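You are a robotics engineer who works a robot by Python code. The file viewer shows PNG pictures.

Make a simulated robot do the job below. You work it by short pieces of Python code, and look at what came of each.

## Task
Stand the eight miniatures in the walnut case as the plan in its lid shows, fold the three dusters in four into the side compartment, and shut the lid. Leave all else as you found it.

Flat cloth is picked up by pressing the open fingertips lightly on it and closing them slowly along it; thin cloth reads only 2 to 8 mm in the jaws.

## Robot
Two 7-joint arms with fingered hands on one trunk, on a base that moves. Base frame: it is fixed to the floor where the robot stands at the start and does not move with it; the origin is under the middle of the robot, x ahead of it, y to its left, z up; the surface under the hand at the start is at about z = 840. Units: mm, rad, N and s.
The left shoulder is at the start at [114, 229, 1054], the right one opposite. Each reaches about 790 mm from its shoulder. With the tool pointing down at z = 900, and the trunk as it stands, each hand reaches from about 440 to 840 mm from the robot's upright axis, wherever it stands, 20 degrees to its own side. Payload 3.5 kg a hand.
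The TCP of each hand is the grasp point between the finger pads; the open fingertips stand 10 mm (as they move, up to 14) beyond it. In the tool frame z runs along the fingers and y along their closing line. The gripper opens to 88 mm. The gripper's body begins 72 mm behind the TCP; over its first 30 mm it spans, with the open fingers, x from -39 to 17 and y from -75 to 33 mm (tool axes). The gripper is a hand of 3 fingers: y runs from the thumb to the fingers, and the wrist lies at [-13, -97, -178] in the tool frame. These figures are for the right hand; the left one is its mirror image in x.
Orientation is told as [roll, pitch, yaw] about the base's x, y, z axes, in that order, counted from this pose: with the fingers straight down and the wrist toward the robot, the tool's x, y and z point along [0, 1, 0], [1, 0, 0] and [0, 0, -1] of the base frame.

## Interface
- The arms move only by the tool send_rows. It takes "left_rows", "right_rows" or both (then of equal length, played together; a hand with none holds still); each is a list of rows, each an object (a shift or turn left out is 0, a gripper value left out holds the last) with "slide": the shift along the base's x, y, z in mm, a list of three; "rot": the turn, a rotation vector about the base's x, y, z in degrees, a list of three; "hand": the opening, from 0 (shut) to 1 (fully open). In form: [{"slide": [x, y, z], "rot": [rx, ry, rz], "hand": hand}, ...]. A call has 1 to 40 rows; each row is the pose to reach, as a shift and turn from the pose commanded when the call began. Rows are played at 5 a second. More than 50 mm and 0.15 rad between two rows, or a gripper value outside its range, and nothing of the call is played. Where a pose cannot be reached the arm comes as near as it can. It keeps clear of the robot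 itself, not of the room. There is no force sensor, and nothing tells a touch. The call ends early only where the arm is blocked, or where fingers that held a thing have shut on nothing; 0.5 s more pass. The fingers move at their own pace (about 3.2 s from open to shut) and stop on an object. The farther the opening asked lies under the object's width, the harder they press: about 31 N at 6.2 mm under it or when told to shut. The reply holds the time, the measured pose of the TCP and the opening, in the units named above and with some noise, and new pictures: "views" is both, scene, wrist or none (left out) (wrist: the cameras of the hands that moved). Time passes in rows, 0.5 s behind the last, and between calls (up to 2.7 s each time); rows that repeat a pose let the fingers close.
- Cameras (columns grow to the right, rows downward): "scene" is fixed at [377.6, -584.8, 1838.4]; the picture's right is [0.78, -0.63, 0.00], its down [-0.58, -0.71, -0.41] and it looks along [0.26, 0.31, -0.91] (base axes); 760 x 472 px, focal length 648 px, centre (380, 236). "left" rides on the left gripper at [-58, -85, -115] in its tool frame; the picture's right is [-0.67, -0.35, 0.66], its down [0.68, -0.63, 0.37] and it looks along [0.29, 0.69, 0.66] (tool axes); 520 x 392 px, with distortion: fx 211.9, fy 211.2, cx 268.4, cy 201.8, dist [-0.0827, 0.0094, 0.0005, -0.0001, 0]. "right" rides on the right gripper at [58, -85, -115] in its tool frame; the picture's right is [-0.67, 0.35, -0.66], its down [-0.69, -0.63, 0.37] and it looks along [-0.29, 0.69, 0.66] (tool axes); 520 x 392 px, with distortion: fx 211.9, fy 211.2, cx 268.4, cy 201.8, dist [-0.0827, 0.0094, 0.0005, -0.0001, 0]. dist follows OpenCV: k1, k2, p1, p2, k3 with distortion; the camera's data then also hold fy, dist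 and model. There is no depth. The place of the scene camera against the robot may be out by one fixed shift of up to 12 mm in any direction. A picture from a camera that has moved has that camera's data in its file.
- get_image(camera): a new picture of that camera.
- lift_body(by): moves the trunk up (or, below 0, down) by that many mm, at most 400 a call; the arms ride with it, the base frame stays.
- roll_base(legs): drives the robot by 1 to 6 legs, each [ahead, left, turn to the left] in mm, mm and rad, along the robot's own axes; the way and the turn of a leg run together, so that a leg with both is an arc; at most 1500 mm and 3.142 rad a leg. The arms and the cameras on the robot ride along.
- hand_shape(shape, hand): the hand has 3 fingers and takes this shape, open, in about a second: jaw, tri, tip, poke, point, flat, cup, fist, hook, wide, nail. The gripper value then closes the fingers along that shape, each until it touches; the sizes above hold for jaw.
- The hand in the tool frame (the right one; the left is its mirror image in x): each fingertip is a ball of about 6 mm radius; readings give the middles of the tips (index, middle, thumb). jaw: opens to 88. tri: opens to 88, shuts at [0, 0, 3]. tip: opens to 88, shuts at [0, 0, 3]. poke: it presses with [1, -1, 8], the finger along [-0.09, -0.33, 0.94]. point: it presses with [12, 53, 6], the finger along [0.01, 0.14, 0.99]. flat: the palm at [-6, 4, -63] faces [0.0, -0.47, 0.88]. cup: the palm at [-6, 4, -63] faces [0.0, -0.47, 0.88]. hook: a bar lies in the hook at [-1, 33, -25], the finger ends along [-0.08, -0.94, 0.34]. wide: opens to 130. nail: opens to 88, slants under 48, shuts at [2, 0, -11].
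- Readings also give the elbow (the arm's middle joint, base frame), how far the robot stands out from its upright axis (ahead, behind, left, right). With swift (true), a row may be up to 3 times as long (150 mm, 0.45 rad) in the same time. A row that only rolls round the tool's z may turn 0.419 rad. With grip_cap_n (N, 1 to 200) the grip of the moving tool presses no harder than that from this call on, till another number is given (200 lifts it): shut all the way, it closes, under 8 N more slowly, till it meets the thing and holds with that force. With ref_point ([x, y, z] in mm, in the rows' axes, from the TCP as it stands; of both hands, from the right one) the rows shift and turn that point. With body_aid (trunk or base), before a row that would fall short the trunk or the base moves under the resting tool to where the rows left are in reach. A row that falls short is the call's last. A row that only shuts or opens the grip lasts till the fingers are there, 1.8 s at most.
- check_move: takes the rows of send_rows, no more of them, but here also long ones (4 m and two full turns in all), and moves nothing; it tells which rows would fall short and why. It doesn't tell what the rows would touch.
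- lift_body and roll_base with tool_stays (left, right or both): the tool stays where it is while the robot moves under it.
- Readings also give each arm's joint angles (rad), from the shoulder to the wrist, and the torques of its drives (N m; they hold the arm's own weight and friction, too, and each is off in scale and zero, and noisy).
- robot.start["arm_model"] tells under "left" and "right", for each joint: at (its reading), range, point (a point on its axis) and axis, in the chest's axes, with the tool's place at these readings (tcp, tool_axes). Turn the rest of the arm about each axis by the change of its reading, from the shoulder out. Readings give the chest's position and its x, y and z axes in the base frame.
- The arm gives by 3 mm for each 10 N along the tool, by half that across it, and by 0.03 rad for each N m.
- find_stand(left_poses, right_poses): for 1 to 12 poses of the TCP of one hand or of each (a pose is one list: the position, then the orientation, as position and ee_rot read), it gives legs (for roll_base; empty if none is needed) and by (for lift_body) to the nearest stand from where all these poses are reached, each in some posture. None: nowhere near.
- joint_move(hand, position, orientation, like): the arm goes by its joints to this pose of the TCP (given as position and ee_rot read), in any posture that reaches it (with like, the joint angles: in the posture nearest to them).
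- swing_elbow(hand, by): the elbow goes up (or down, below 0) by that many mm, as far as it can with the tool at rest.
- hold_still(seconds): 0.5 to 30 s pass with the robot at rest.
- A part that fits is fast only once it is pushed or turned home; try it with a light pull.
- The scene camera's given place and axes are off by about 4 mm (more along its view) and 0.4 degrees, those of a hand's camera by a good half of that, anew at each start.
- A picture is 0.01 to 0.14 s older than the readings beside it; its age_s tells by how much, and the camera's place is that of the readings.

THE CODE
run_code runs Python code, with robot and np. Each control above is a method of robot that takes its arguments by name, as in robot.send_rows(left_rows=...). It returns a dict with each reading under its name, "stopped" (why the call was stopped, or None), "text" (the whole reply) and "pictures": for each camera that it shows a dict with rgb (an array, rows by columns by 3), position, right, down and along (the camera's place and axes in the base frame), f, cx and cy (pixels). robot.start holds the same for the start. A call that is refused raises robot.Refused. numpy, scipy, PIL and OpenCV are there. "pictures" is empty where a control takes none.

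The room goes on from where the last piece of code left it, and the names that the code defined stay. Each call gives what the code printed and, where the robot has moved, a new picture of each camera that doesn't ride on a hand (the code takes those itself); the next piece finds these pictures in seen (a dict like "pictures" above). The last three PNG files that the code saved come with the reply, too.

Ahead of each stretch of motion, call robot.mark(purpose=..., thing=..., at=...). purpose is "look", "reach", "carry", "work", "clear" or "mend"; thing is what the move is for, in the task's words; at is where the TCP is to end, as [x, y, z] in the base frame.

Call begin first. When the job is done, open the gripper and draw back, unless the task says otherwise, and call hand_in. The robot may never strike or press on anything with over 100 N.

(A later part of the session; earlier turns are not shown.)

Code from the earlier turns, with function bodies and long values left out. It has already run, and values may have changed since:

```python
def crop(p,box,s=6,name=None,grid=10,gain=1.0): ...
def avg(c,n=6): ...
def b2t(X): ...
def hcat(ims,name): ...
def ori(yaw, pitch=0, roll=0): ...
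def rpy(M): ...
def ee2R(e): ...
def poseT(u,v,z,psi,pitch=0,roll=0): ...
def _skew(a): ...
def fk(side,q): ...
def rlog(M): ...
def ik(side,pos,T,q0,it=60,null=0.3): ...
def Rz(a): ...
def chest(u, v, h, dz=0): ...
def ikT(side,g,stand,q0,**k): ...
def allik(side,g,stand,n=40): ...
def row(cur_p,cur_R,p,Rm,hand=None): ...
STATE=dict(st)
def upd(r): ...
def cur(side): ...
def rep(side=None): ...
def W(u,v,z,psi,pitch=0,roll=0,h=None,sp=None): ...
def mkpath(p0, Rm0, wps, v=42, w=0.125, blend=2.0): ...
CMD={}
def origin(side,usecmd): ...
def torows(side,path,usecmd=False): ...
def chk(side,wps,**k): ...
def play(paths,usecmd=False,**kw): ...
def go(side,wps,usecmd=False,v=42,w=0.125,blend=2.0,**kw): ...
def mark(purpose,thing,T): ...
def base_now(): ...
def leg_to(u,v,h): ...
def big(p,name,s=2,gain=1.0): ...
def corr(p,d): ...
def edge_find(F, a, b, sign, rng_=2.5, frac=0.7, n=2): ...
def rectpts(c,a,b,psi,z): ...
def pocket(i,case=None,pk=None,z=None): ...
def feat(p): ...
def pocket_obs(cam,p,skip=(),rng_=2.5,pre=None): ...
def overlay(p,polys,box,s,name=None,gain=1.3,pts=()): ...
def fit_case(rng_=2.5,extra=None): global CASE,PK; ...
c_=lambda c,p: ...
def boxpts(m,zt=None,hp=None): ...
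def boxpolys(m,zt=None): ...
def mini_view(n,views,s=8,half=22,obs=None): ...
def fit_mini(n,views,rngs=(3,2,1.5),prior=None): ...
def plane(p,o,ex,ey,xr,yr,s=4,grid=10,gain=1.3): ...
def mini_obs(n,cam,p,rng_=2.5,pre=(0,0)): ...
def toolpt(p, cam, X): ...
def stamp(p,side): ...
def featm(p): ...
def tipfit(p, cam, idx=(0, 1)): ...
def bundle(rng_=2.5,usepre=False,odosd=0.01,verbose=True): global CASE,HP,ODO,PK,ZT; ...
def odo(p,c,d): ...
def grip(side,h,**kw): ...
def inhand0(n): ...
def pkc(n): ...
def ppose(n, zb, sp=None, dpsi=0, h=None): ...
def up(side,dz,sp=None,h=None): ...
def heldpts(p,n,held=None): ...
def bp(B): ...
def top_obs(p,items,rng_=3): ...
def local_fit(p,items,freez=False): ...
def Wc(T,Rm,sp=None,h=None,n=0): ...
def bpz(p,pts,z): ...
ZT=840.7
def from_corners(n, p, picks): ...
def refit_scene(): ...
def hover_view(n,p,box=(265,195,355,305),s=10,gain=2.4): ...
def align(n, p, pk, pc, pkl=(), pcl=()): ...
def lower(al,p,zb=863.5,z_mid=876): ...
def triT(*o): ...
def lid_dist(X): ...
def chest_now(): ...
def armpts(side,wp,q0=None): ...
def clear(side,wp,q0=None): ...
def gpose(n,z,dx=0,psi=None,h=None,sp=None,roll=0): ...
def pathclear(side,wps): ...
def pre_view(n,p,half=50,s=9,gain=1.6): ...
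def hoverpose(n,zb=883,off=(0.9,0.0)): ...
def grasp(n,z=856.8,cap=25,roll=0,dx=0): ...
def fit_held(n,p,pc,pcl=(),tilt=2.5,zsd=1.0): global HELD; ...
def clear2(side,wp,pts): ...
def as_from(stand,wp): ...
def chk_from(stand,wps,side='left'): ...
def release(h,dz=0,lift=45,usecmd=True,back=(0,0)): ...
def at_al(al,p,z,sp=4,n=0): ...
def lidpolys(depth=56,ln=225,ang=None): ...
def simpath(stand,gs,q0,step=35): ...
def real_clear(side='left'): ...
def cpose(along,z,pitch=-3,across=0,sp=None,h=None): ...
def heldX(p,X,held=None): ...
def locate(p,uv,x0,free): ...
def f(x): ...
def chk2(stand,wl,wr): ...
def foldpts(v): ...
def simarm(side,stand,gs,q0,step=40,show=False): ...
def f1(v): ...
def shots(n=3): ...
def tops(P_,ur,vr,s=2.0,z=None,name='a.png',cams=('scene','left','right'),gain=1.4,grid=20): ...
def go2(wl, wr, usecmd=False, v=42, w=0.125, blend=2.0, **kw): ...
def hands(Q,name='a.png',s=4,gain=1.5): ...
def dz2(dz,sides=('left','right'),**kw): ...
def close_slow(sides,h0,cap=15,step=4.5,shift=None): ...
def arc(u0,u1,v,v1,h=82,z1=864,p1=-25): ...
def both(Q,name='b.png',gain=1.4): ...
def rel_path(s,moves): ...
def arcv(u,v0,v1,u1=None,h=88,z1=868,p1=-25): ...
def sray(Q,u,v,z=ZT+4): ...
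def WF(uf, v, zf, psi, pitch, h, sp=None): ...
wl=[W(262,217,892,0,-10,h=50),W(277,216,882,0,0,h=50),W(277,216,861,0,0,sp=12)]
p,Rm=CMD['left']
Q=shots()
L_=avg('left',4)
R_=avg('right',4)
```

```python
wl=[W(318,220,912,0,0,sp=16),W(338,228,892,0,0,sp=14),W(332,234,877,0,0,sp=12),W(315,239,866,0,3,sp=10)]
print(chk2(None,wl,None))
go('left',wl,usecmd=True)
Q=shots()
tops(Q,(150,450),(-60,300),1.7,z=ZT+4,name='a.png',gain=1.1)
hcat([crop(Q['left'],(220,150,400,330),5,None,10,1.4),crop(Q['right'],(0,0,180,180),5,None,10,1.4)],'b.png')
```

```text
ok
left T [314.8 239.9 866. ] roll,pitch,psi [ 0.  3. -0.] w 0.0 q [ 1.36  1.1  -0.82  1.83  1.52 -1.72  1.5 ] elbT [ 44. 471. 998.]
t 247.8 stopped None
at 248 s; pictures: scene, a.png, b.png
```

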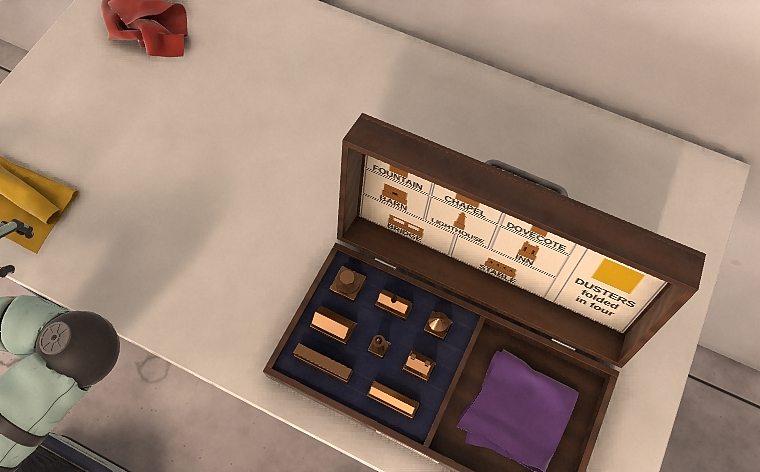

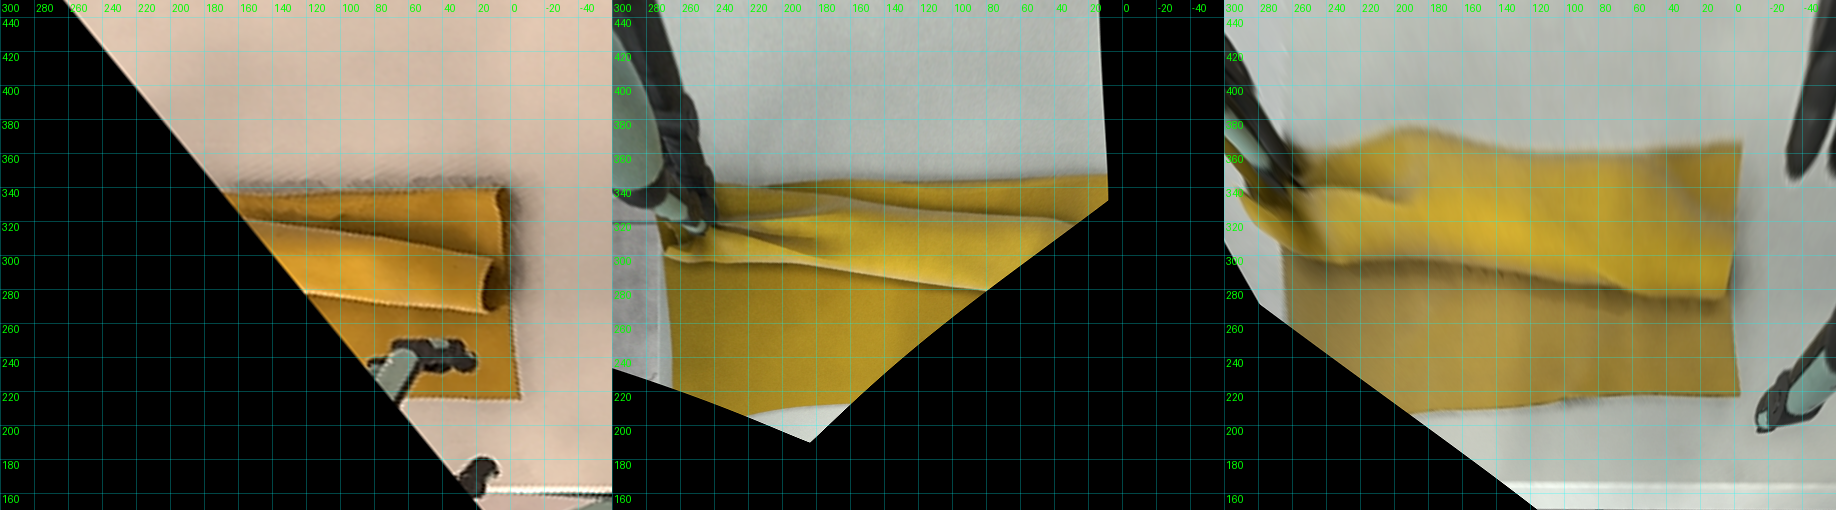

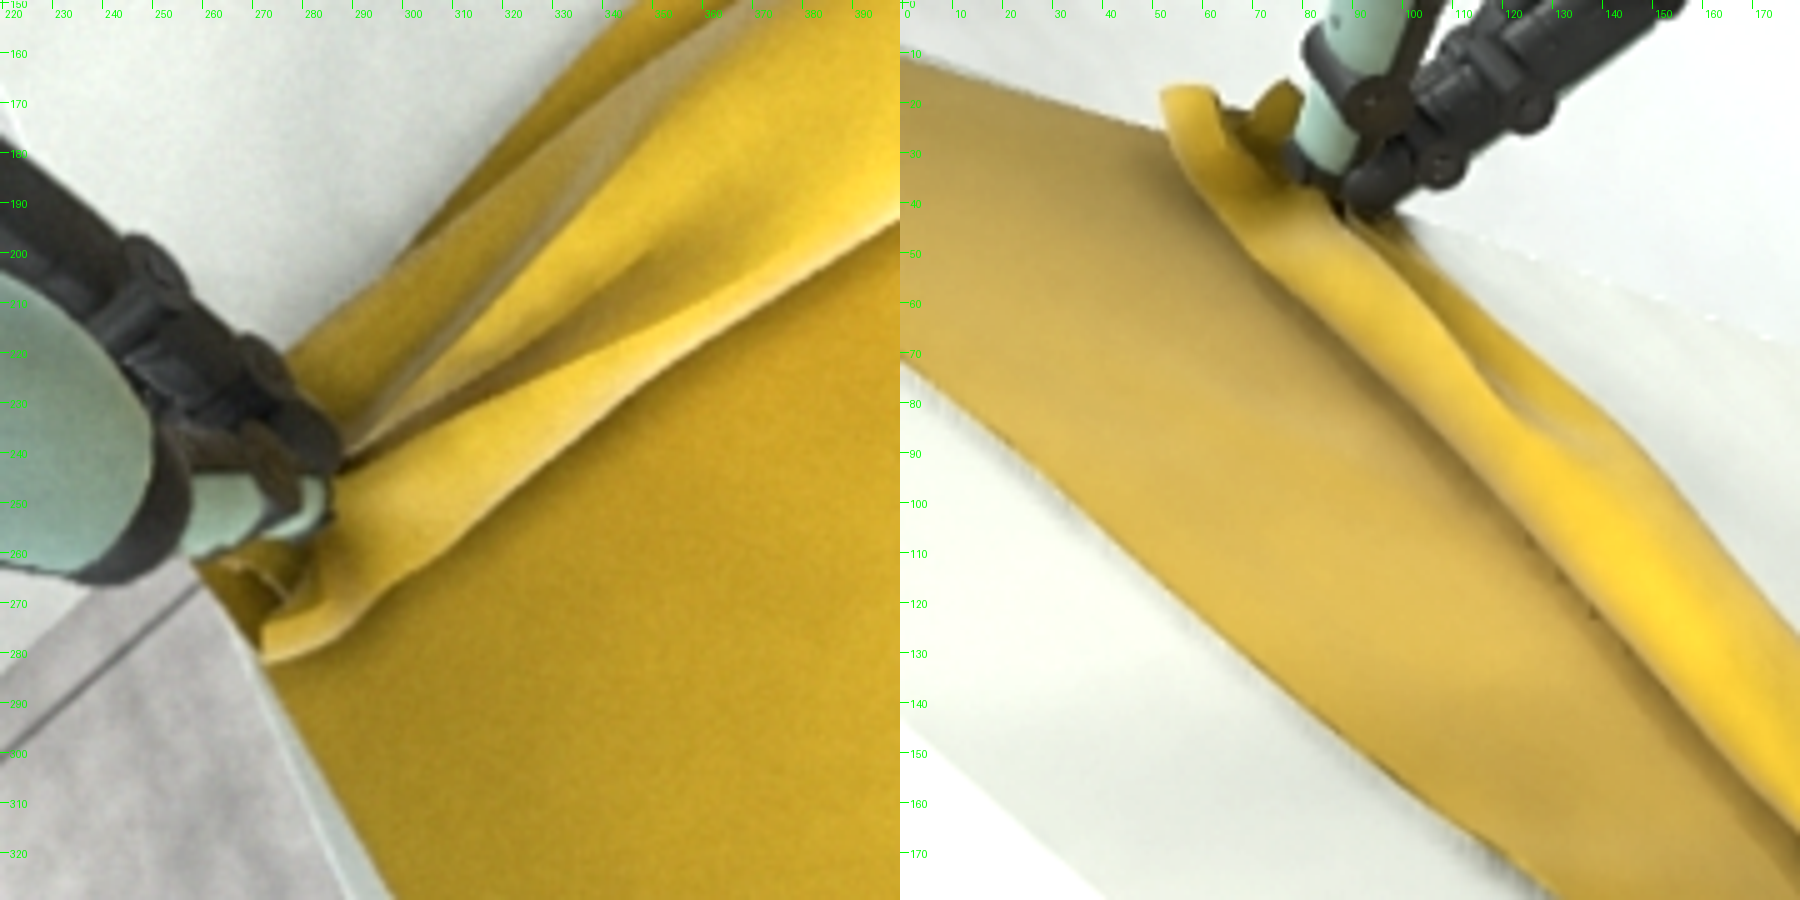

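```python
L_=avg('left',4);R_=avg('right',4);S_=avg('scene',4)
hcat([crop(S_,(0,160,100,265),8,None,10,1.4),crop(R_,(155,140,275,270),7,None,10,1.5),],'b.png')
crop(L_,(260,0,520,300),3,'a.png',20,1.4)
```

```text
at 248 s; pictures: b.png, a.png
```

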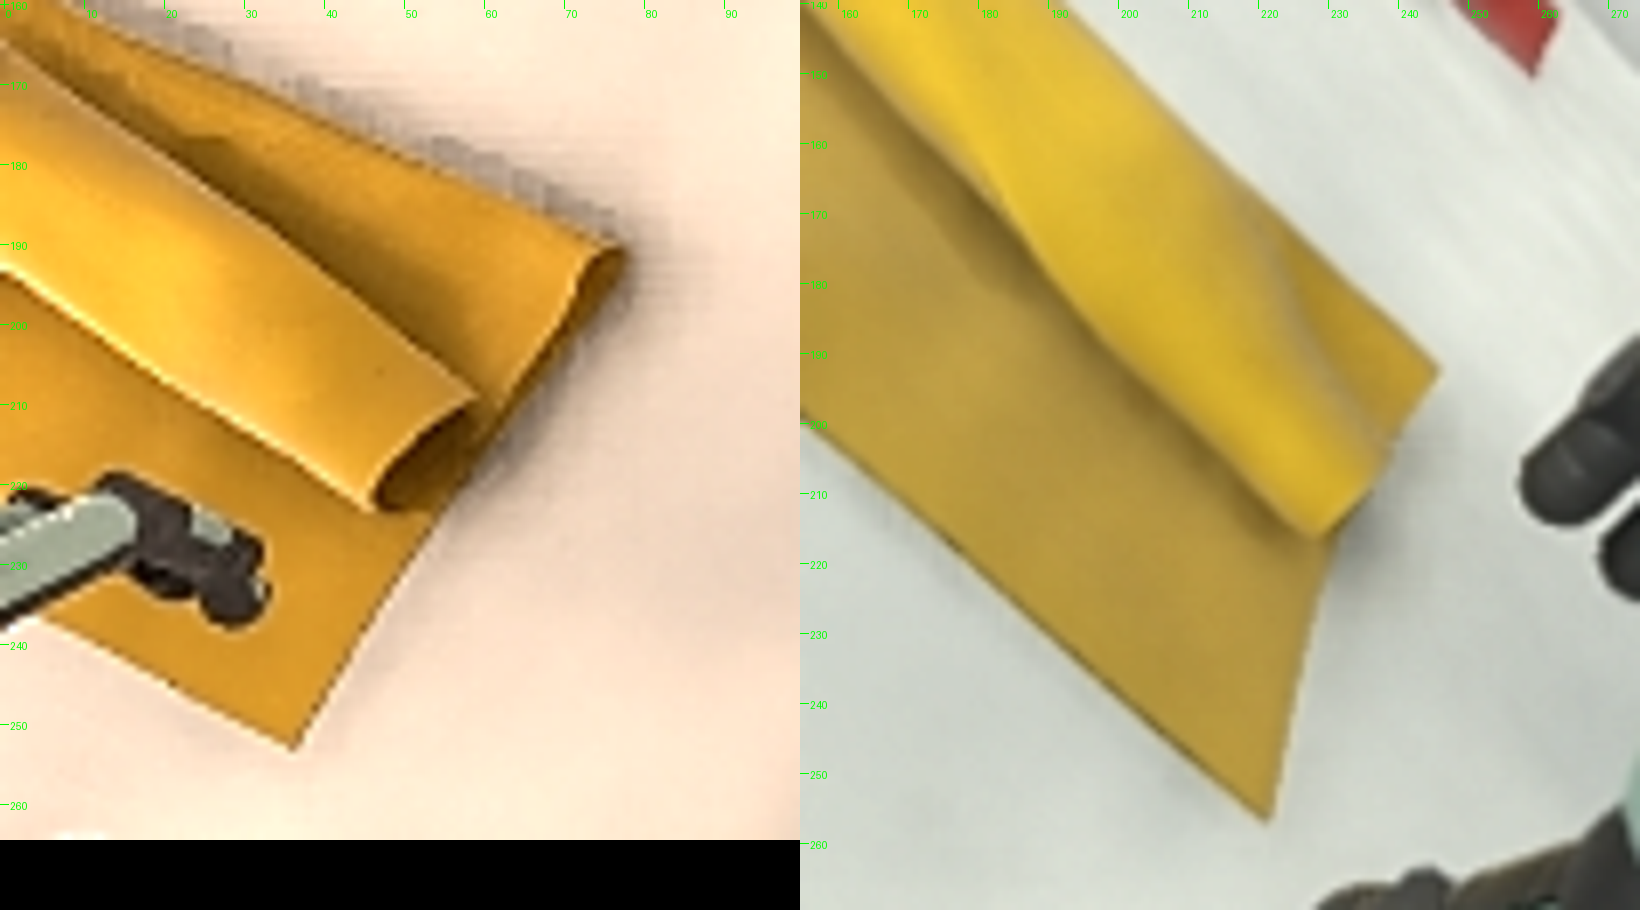

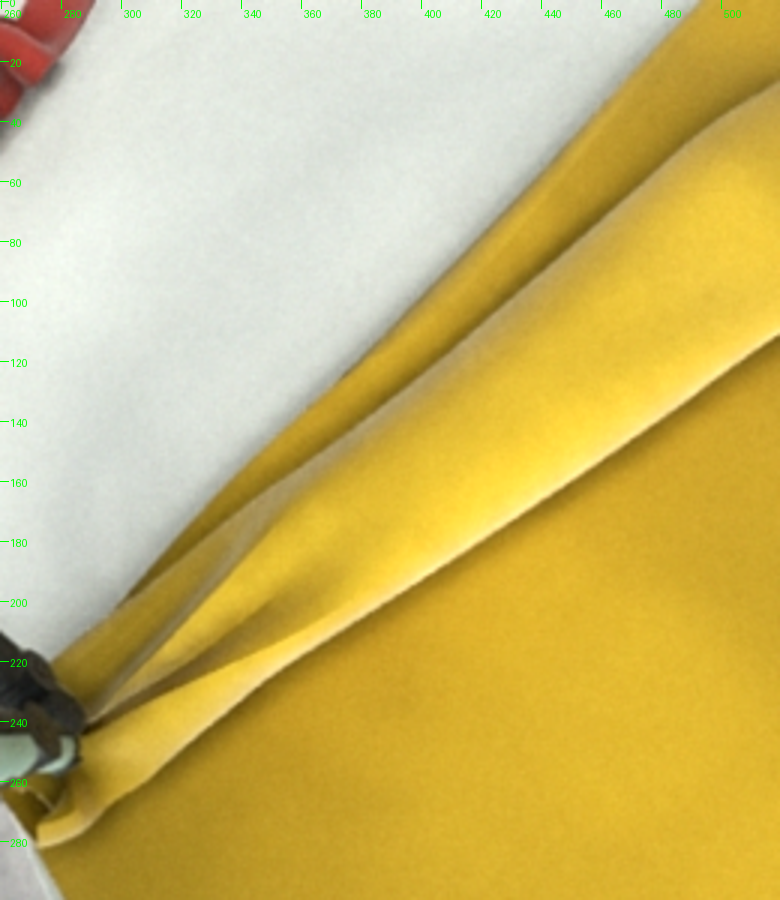

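```python
print(triT(('scene',S_,(59,209.3)),('right',R_,(239,202))), triT(('scene',S_,(46,223.3)),('right',R_,(228,216.5))))
pl=rel_path('left',[((-14,0,2),5,30),((-22,0,22),2,36)])
p,Rm,_=pl[-1]
pl+=mkpath(p,Rm,[W(285,290,950,0,0,h=36)])
pr0=[(CMD['right'][0],CMD['right'][1],50)]*4
pr=pr0+mkpath(*CMD['right'],[W(240,30,905,0,-8,h=60),WF(318,95,885,0,14,60)])
print(chk2(None,[W(285,290,950,0,0)],[WF(318,95,885,0,14,60),WF(312,95,855,0,14,60),WF(200,95,852,0,14,60)]))
play({'left':pl,'right':pr},True);rep()
Q=shots()
tops(Q,(150,450),(-60,300),1.7,z=ZT+10,name='a.png',gain=1.1)
both(Q,'b.png',1.2)
```

```text
(array([296. ,   4.6, 855.6]), [1.2, 1.7]) (array([265.1,   8.9, 851.1]), [0.1, 0.2])
Traceback (most recent call last):
  File "code136", line 7, in <module>
    print(chk2(None,[W(285,290,950,0,0)],[WF(318,95,885,0,14,60),WF(312,95,855,0,14,60),WF(200,95,852,0,14,60)]))
          ~~~~^^^^^^^^^^^^^^^^^^^^^^^^^^^^^^^^^^^^^^^^^^^^^^^^^^^^^^^^^^^^^^^^^^^^^^^^^^^^^^^^^^^^^^^^^^^^^^^^^^
  File "code86", line 6, in chk2
    t=robot.check_move(**rows)['text'];return 'ok' if t.startswith('every') else ' | '.join(l[:170] for l in t.split('\n') if 'short' in l)
      ~~~~~~~~~~~~~~~~^^^^^^^^
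Refused: give rows for one hand, or as many for the one as for the other
at 248 s; pictures: none, as the robot has not moved
```

```python
pl=rel_path('left',[((-14,0,2),5,30),((-22,0,22),2,36)])
p,Rm,_=pl[-1]
pl+=mkpath(p,Rm,[W(285,290,950,0,0,h=36)])
pr0=[(CMD['right'][0],CMD['right'][1],50)]*4
pr=pr0+mkpath(*CMD['right'],[W(240,30,905,0,-8,h=60),WF(318,95,885,0,14,60)])
c1=chk2(None,[W(285,290,950,0,0)],None);c2=chk2(None,None,[WF(318,95,885,0,14,60),WF(312,95,855,0,14,60),WF(200,95,852,0,14,60)])
print(c1,c2)
if c1==c2=='ok':
    play({'left':pl,'right':pr},True);rep()
    Q=shots()
    tops(Q,(150,450),(-60,300),1.7,z=ZT+10,name='a.png',gain=1.1)
    both(Q,'b.png',1.2)
```

```text
ok ok
left T [284.2 290.8 950. ] roll,pitch,psi [ 0.1  0.1 -0.1] w 34.2 q [ 1.41  1.35 -0.71  1.95  1.74 -1.76  1.46] elbT [   3.  510. 1049.]
right T [282.6  95.9 896.6] roll,pitch,psi [ 0.1 13.9  0.3] w 58.0 q [ 1.93  0.46 -1.23  1.34  1.85 -1.86  1.88] elbT [ 122. -185. 1070.]
t 250.9 stopped None
at 251 s; pictures: scene, a.png, b.png
```

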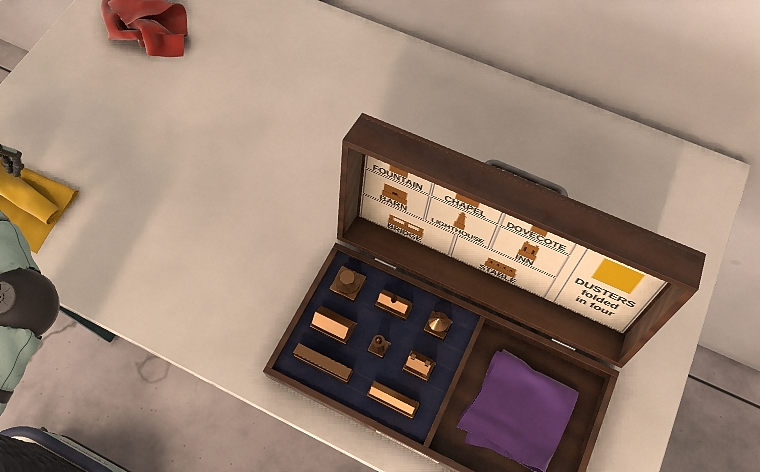

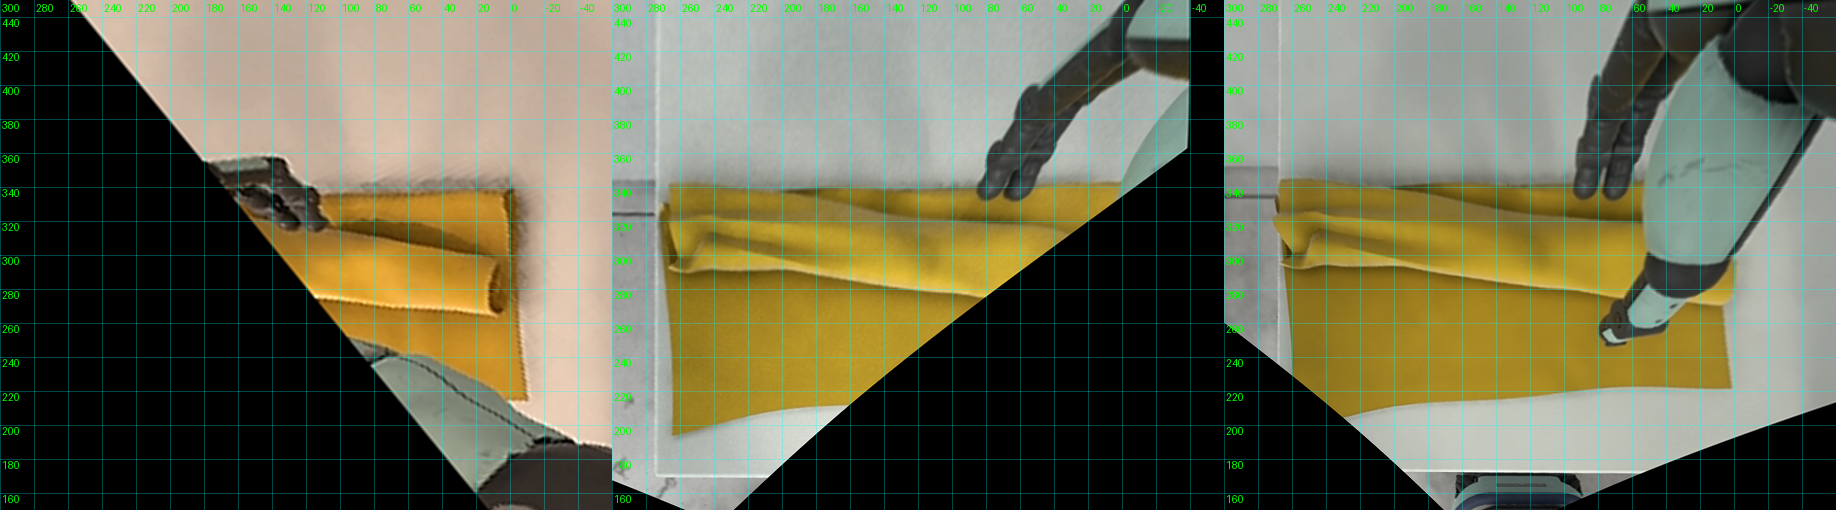

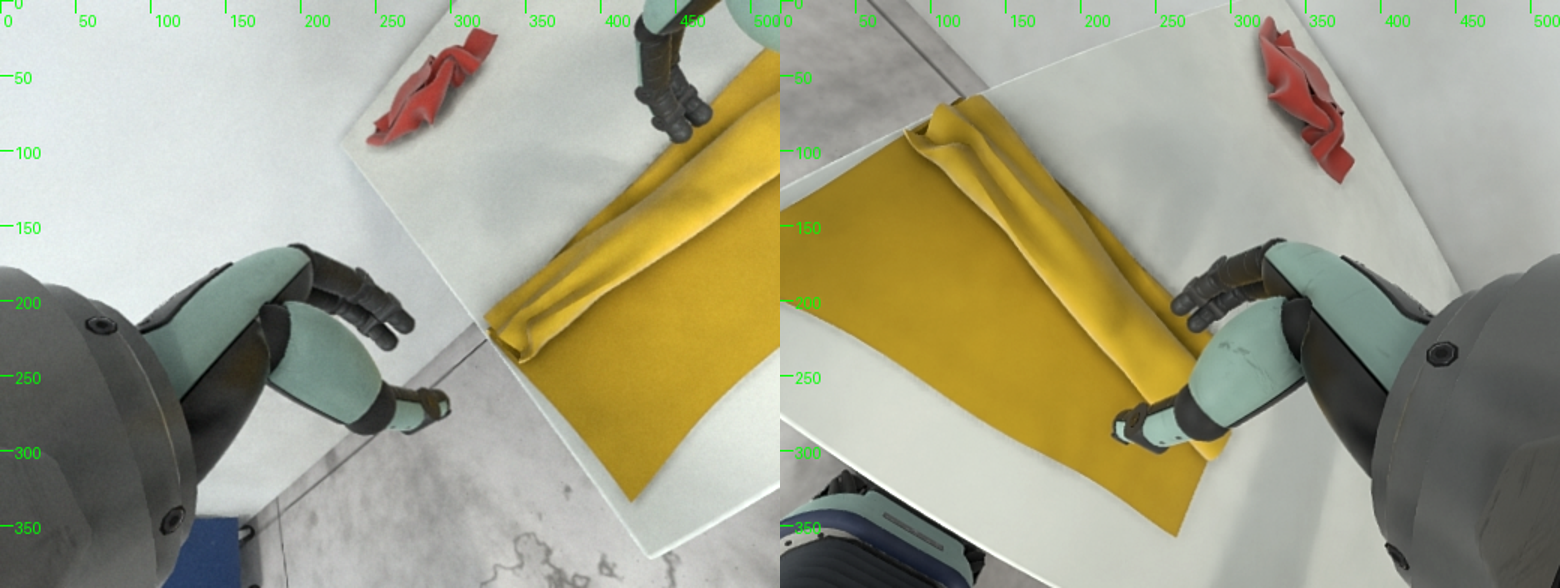

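```python
mark('mend','yellow duster',(170,100,863))
go('right',[WF(322,100,875,0,14,60,12),WF(322,100,860,0,14,60,8),WF(315,100,855.5,0,14,60,8),WF(298,100,853,0,14,60,10),WF(250,100,852,0,14,60,14)],usecmd=True,blend=1)
Q=shots()
tops(Q,(150,450),(-60,300),1.7,z=ZT+6,name='a.png',gain=1.1)
both(Q,'b.png',1.2)
```

```text
right T [215.2 100.6 863.8] roll,pitch,psi [ 0.1 13.8  0.2] w 58.0 q [ 1.91  0.5  -1.31  1.64  1.84 -1.86  2.15] elbT [ 122. -199. 1067.]
t 253.4 stopped None
at 254 s; pictures: scene, a.png, b.png
```

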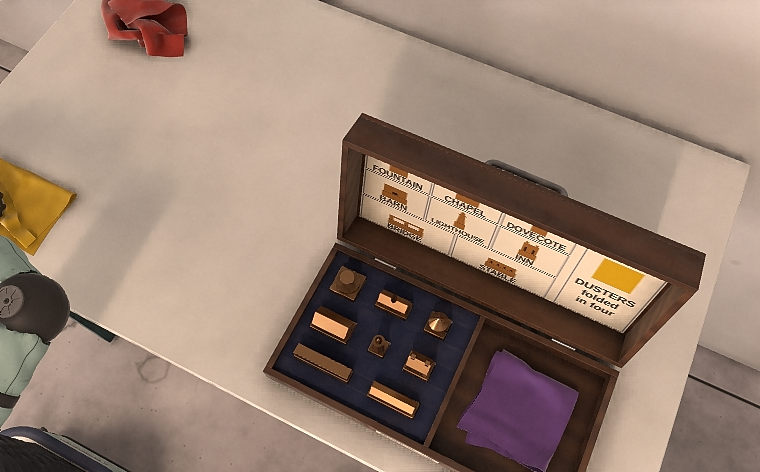

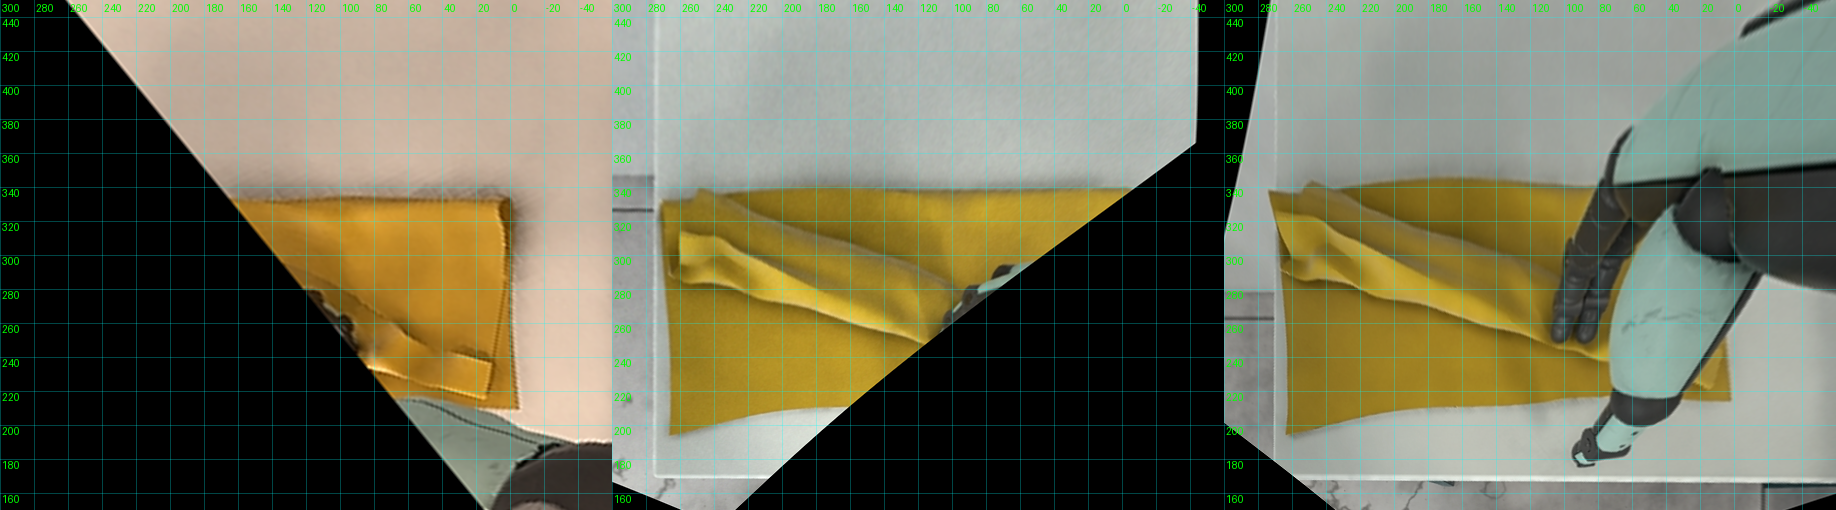

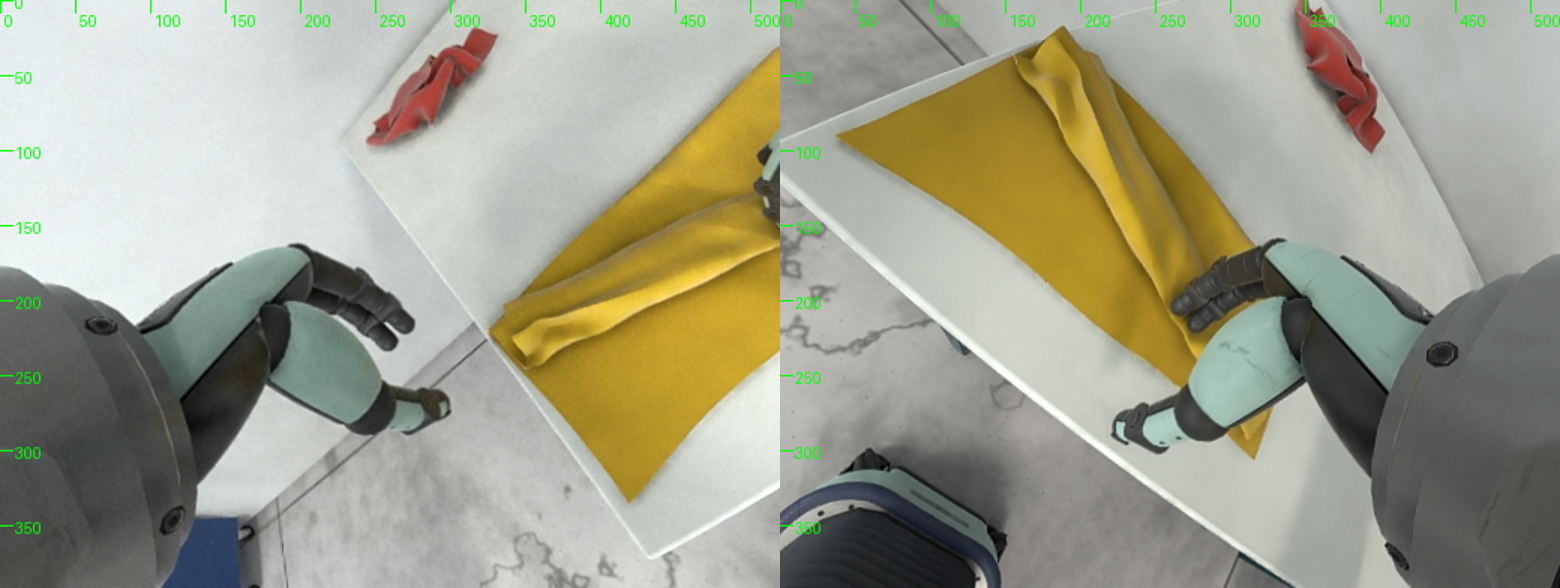

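```python
wl=[WF(315,260,920,0,8,60),WF(320,228,880,0,14,60)]
wr=[WF(240,75,878,0,14,60,20),WF(246,35,876,0,14,60)]
print(chk2(None,wl+[WF(320,228,854,0,14,60),WF(195,228,851.5,0,14,60)],wr+[WF(244,35,852,0,14,60),WF(190,35,851.5,0,14,60)]))
go2(wl,wr,usecmd=True)
Q=shots()
tops(Q,(150,450),(-60,300),1.7,z=ZT+12,name='a.png',gain=1.1)
both(Q,'b.png',1.2)
```

```text
ok
left T [285.  228.4 891.4] roll,pitch,psi [-0.  13.9 -0. ] w 60.5 q [ 1.5   1.1  -0.87  1.79  1.85 -1.92  1.58] elbT [  55.  460. 1025.]
right T [210.6  35.7 888.3] roll,pitch,psi [ 0.2 13.9  0.3] w 58.0 q [ 1.92  0.72 -1.29  1.84  1.91 -1.87  2.13] elbT [ 114. -263. 1085.]
t 255.5 stopped None
at 255 s; pictures: scene, a.png, b.png
```

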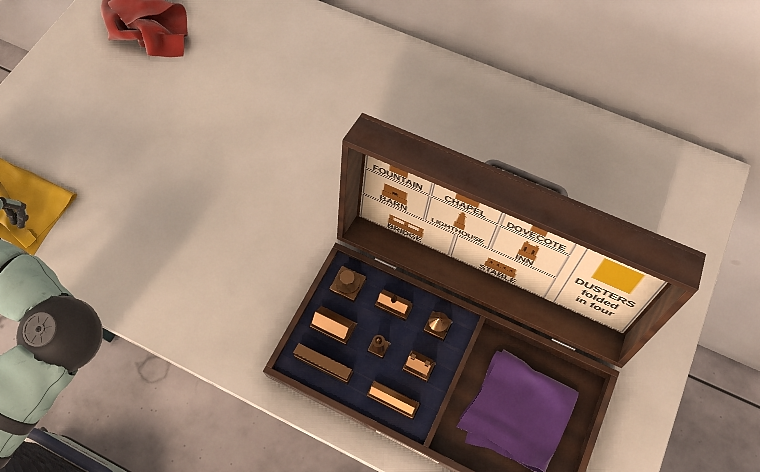

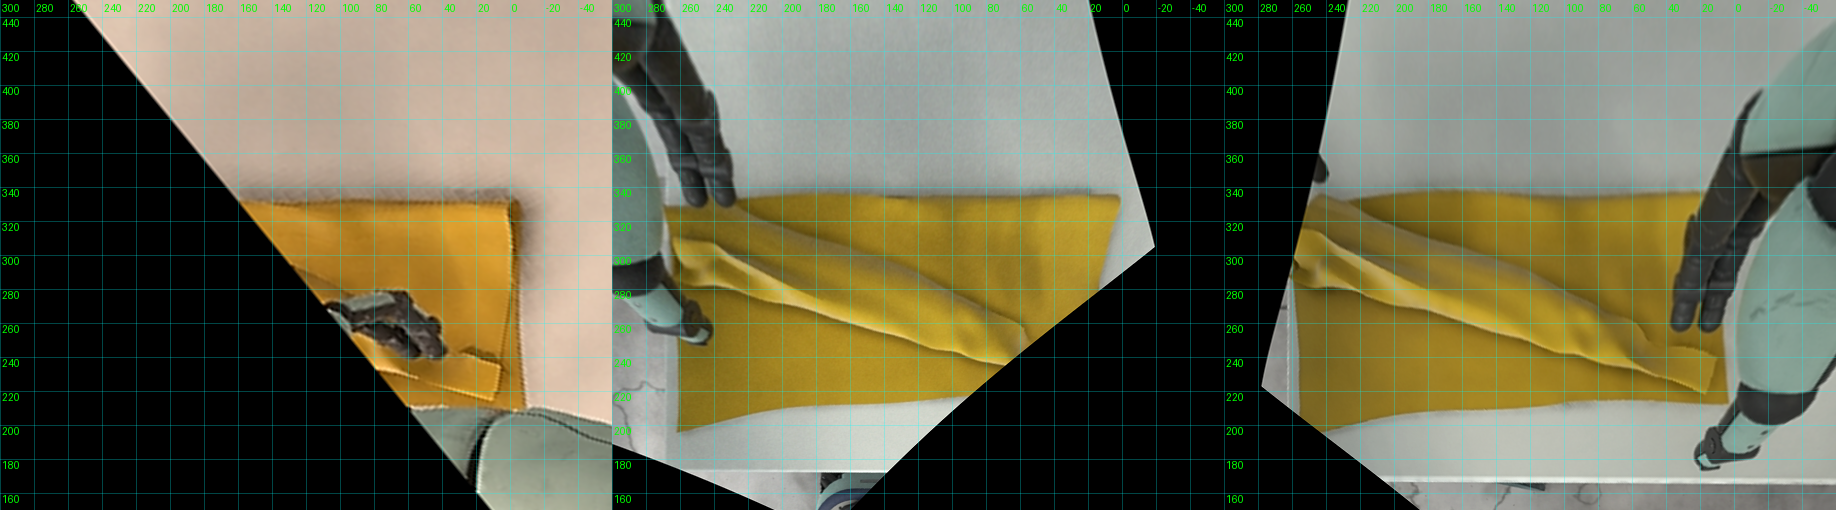

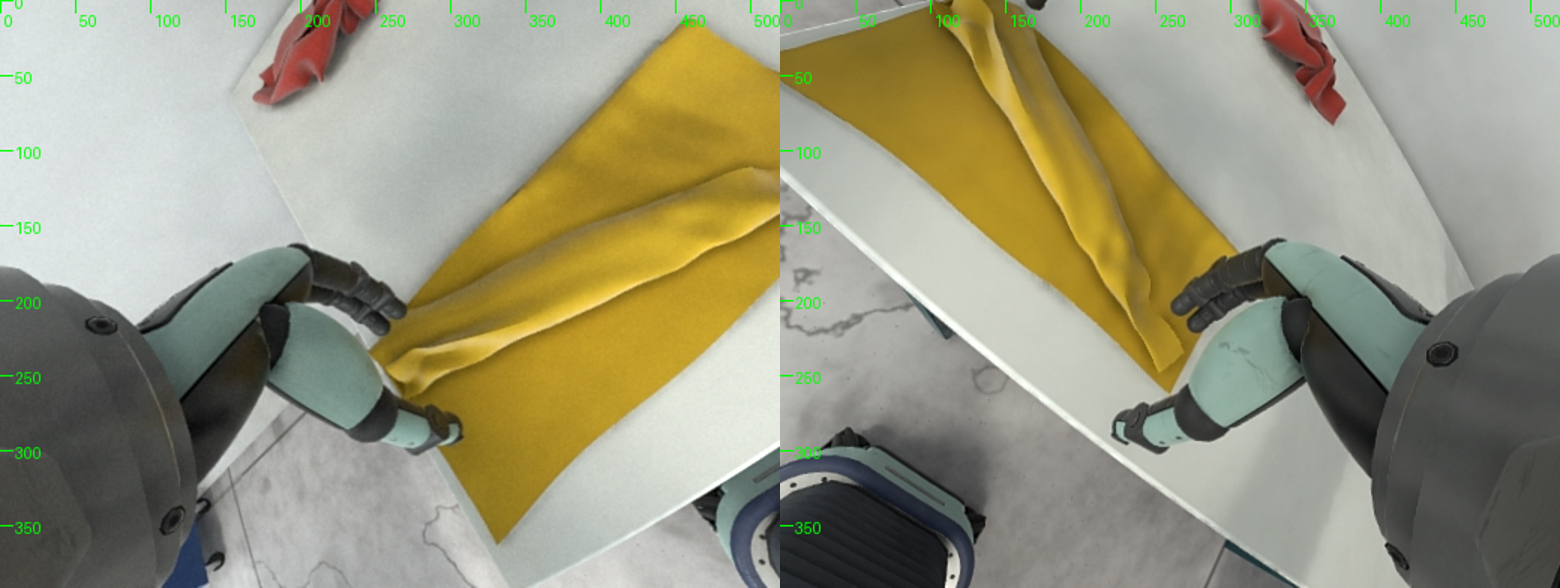

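```python
wl=[WF(318,228,853,0,14,60,10),WF(290,230,851.5,0,14,60,12),WF(240,233,851,0,14,60,14),WF(198,236,851,0,14,60,12)]
wr=[WF(240,35,870,0,14,60),WF(238,35,862,0,14,60),WF(238,35,851,0,14,60),WF(198,32,851,0,14,60)]
go2(wl,wr,usecmd=True,blend=1)
Q=shots()
tops(Q,(150,450),(-60,300),1.7,z=ZT+5,name='a.png',gain=1.1)
both(Q,'b.png',1.2)
```

```text
left T [162.7 236.4 862.9] roll,pitch,psi [-0.1 13.8 -0.1] w 60.7 q [ 1.37  1.36 -0.88  2.32  1.85 -1.84  1.86] elbT [  -2.  514. 1039.]
right T [163.2  32.4 862.8] roll,pitch,psi [ 0.1 13.9  0.2] w 58.0 q [ 1.9   0.74 -1.34  2.03  1.88 -1.87  2.31] elbT [ 113. -269. 1080.]
t 258.7 stopped None
at 259 s; pictures: scene, a.png, b.png
```

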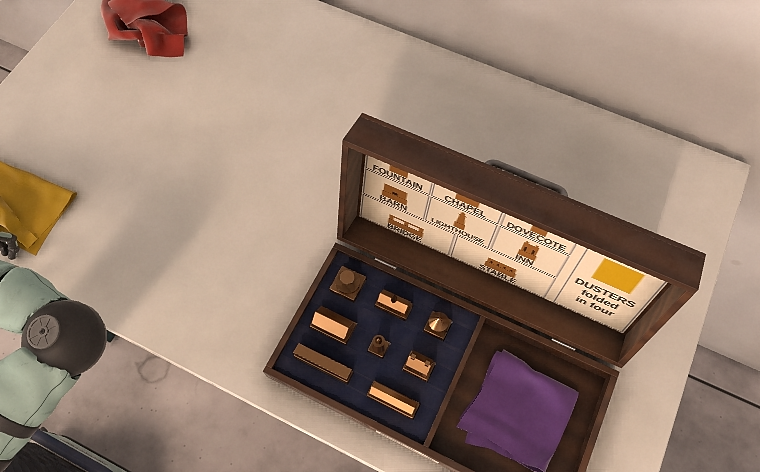

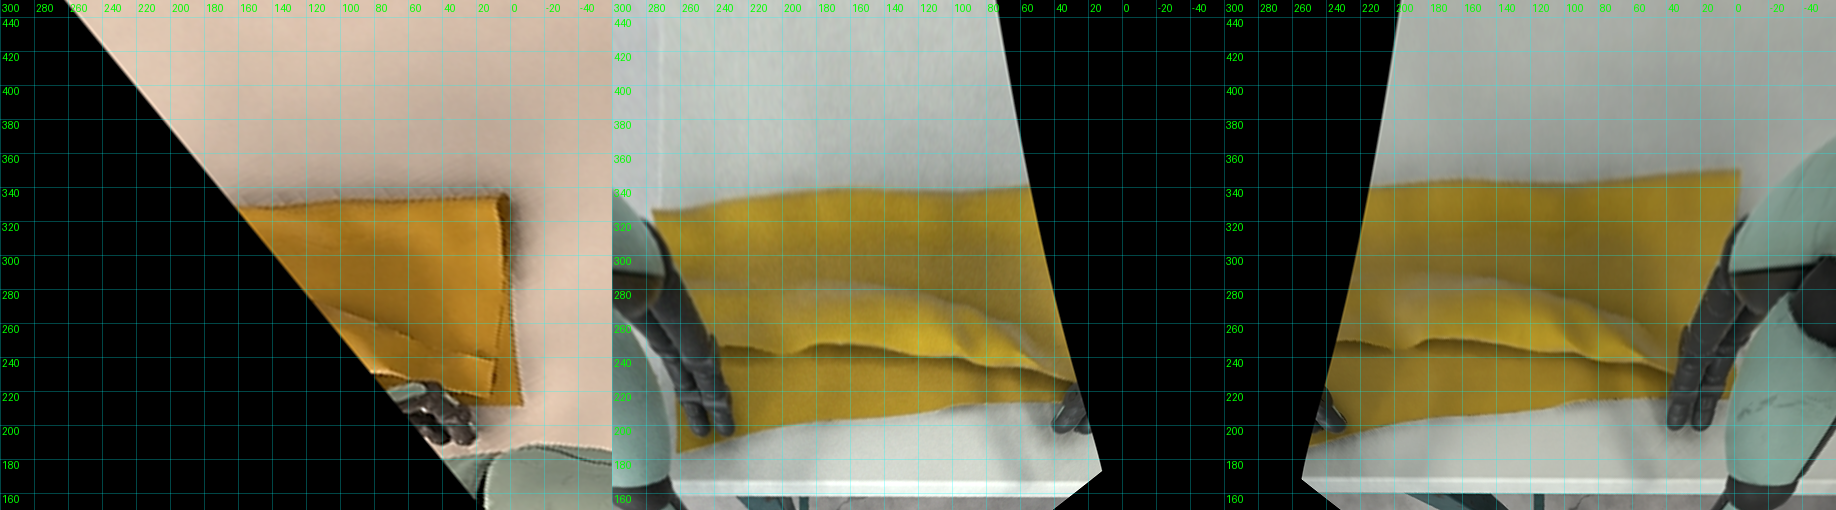

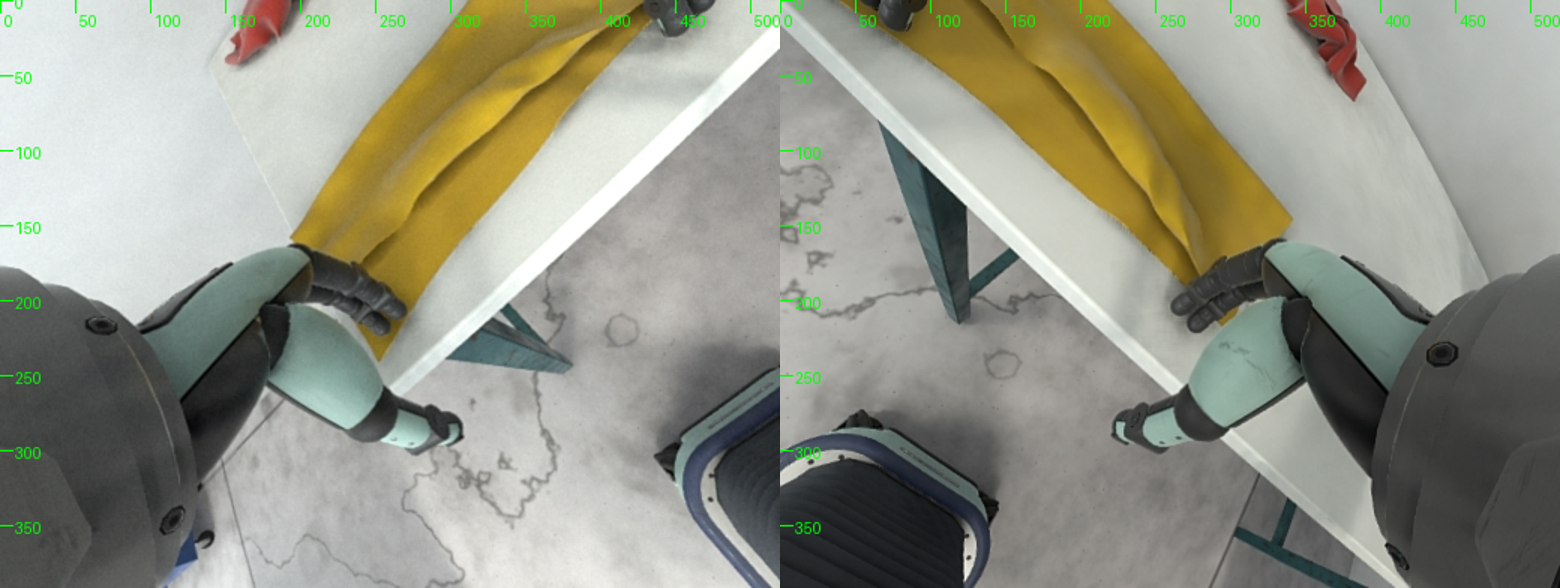

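```python
mark('mend','yellow duster',(321,32,849))
wl=[W(175,237,885,0,12,h=40,sp=20),W(270,238,890,0,4,h=34),W(311.5,238,880,0,0,h=34),W(311.5,238,862,0,0,sp=12)]
wr=[W(175,32,885,0,12,h=40,sp=20),W(278,32,890,0,4,h=34),W(321.5,32,880,0,0,h=34),W(321.5,32,862,0,0,sp=12)]
print(chk2(None,wl,wr))
go2(wl,wr,usecmd=True)
Q=shots()
tops(Q,(150,450),(-60,300),1.7,z=ZT+10,name='a.png',gain=1.1)
hands(Q,'b.png',4,1.2)
```

```text
ok
left T [311.2 238.4 862.1] roll,pitch,psi [ 0.  -0.1 -0.1] w 32.6 q [ 1.33  1.12 -0.82  1.89  1.45 -1.69  1.52] elbT [ 38. 476. 993.]
right T [321.6  32.3 861.8] roll,pitch,psi [-0.1  0.2  0.2] w 34.7 q [ 1.78  0.64 -1.25  1.58  1.47 -1.72  1.87] elbT [ 120. -250. 1039.]
t 260.9 stopped None
at 261 s; pictures: scene, a.png, b.png
```

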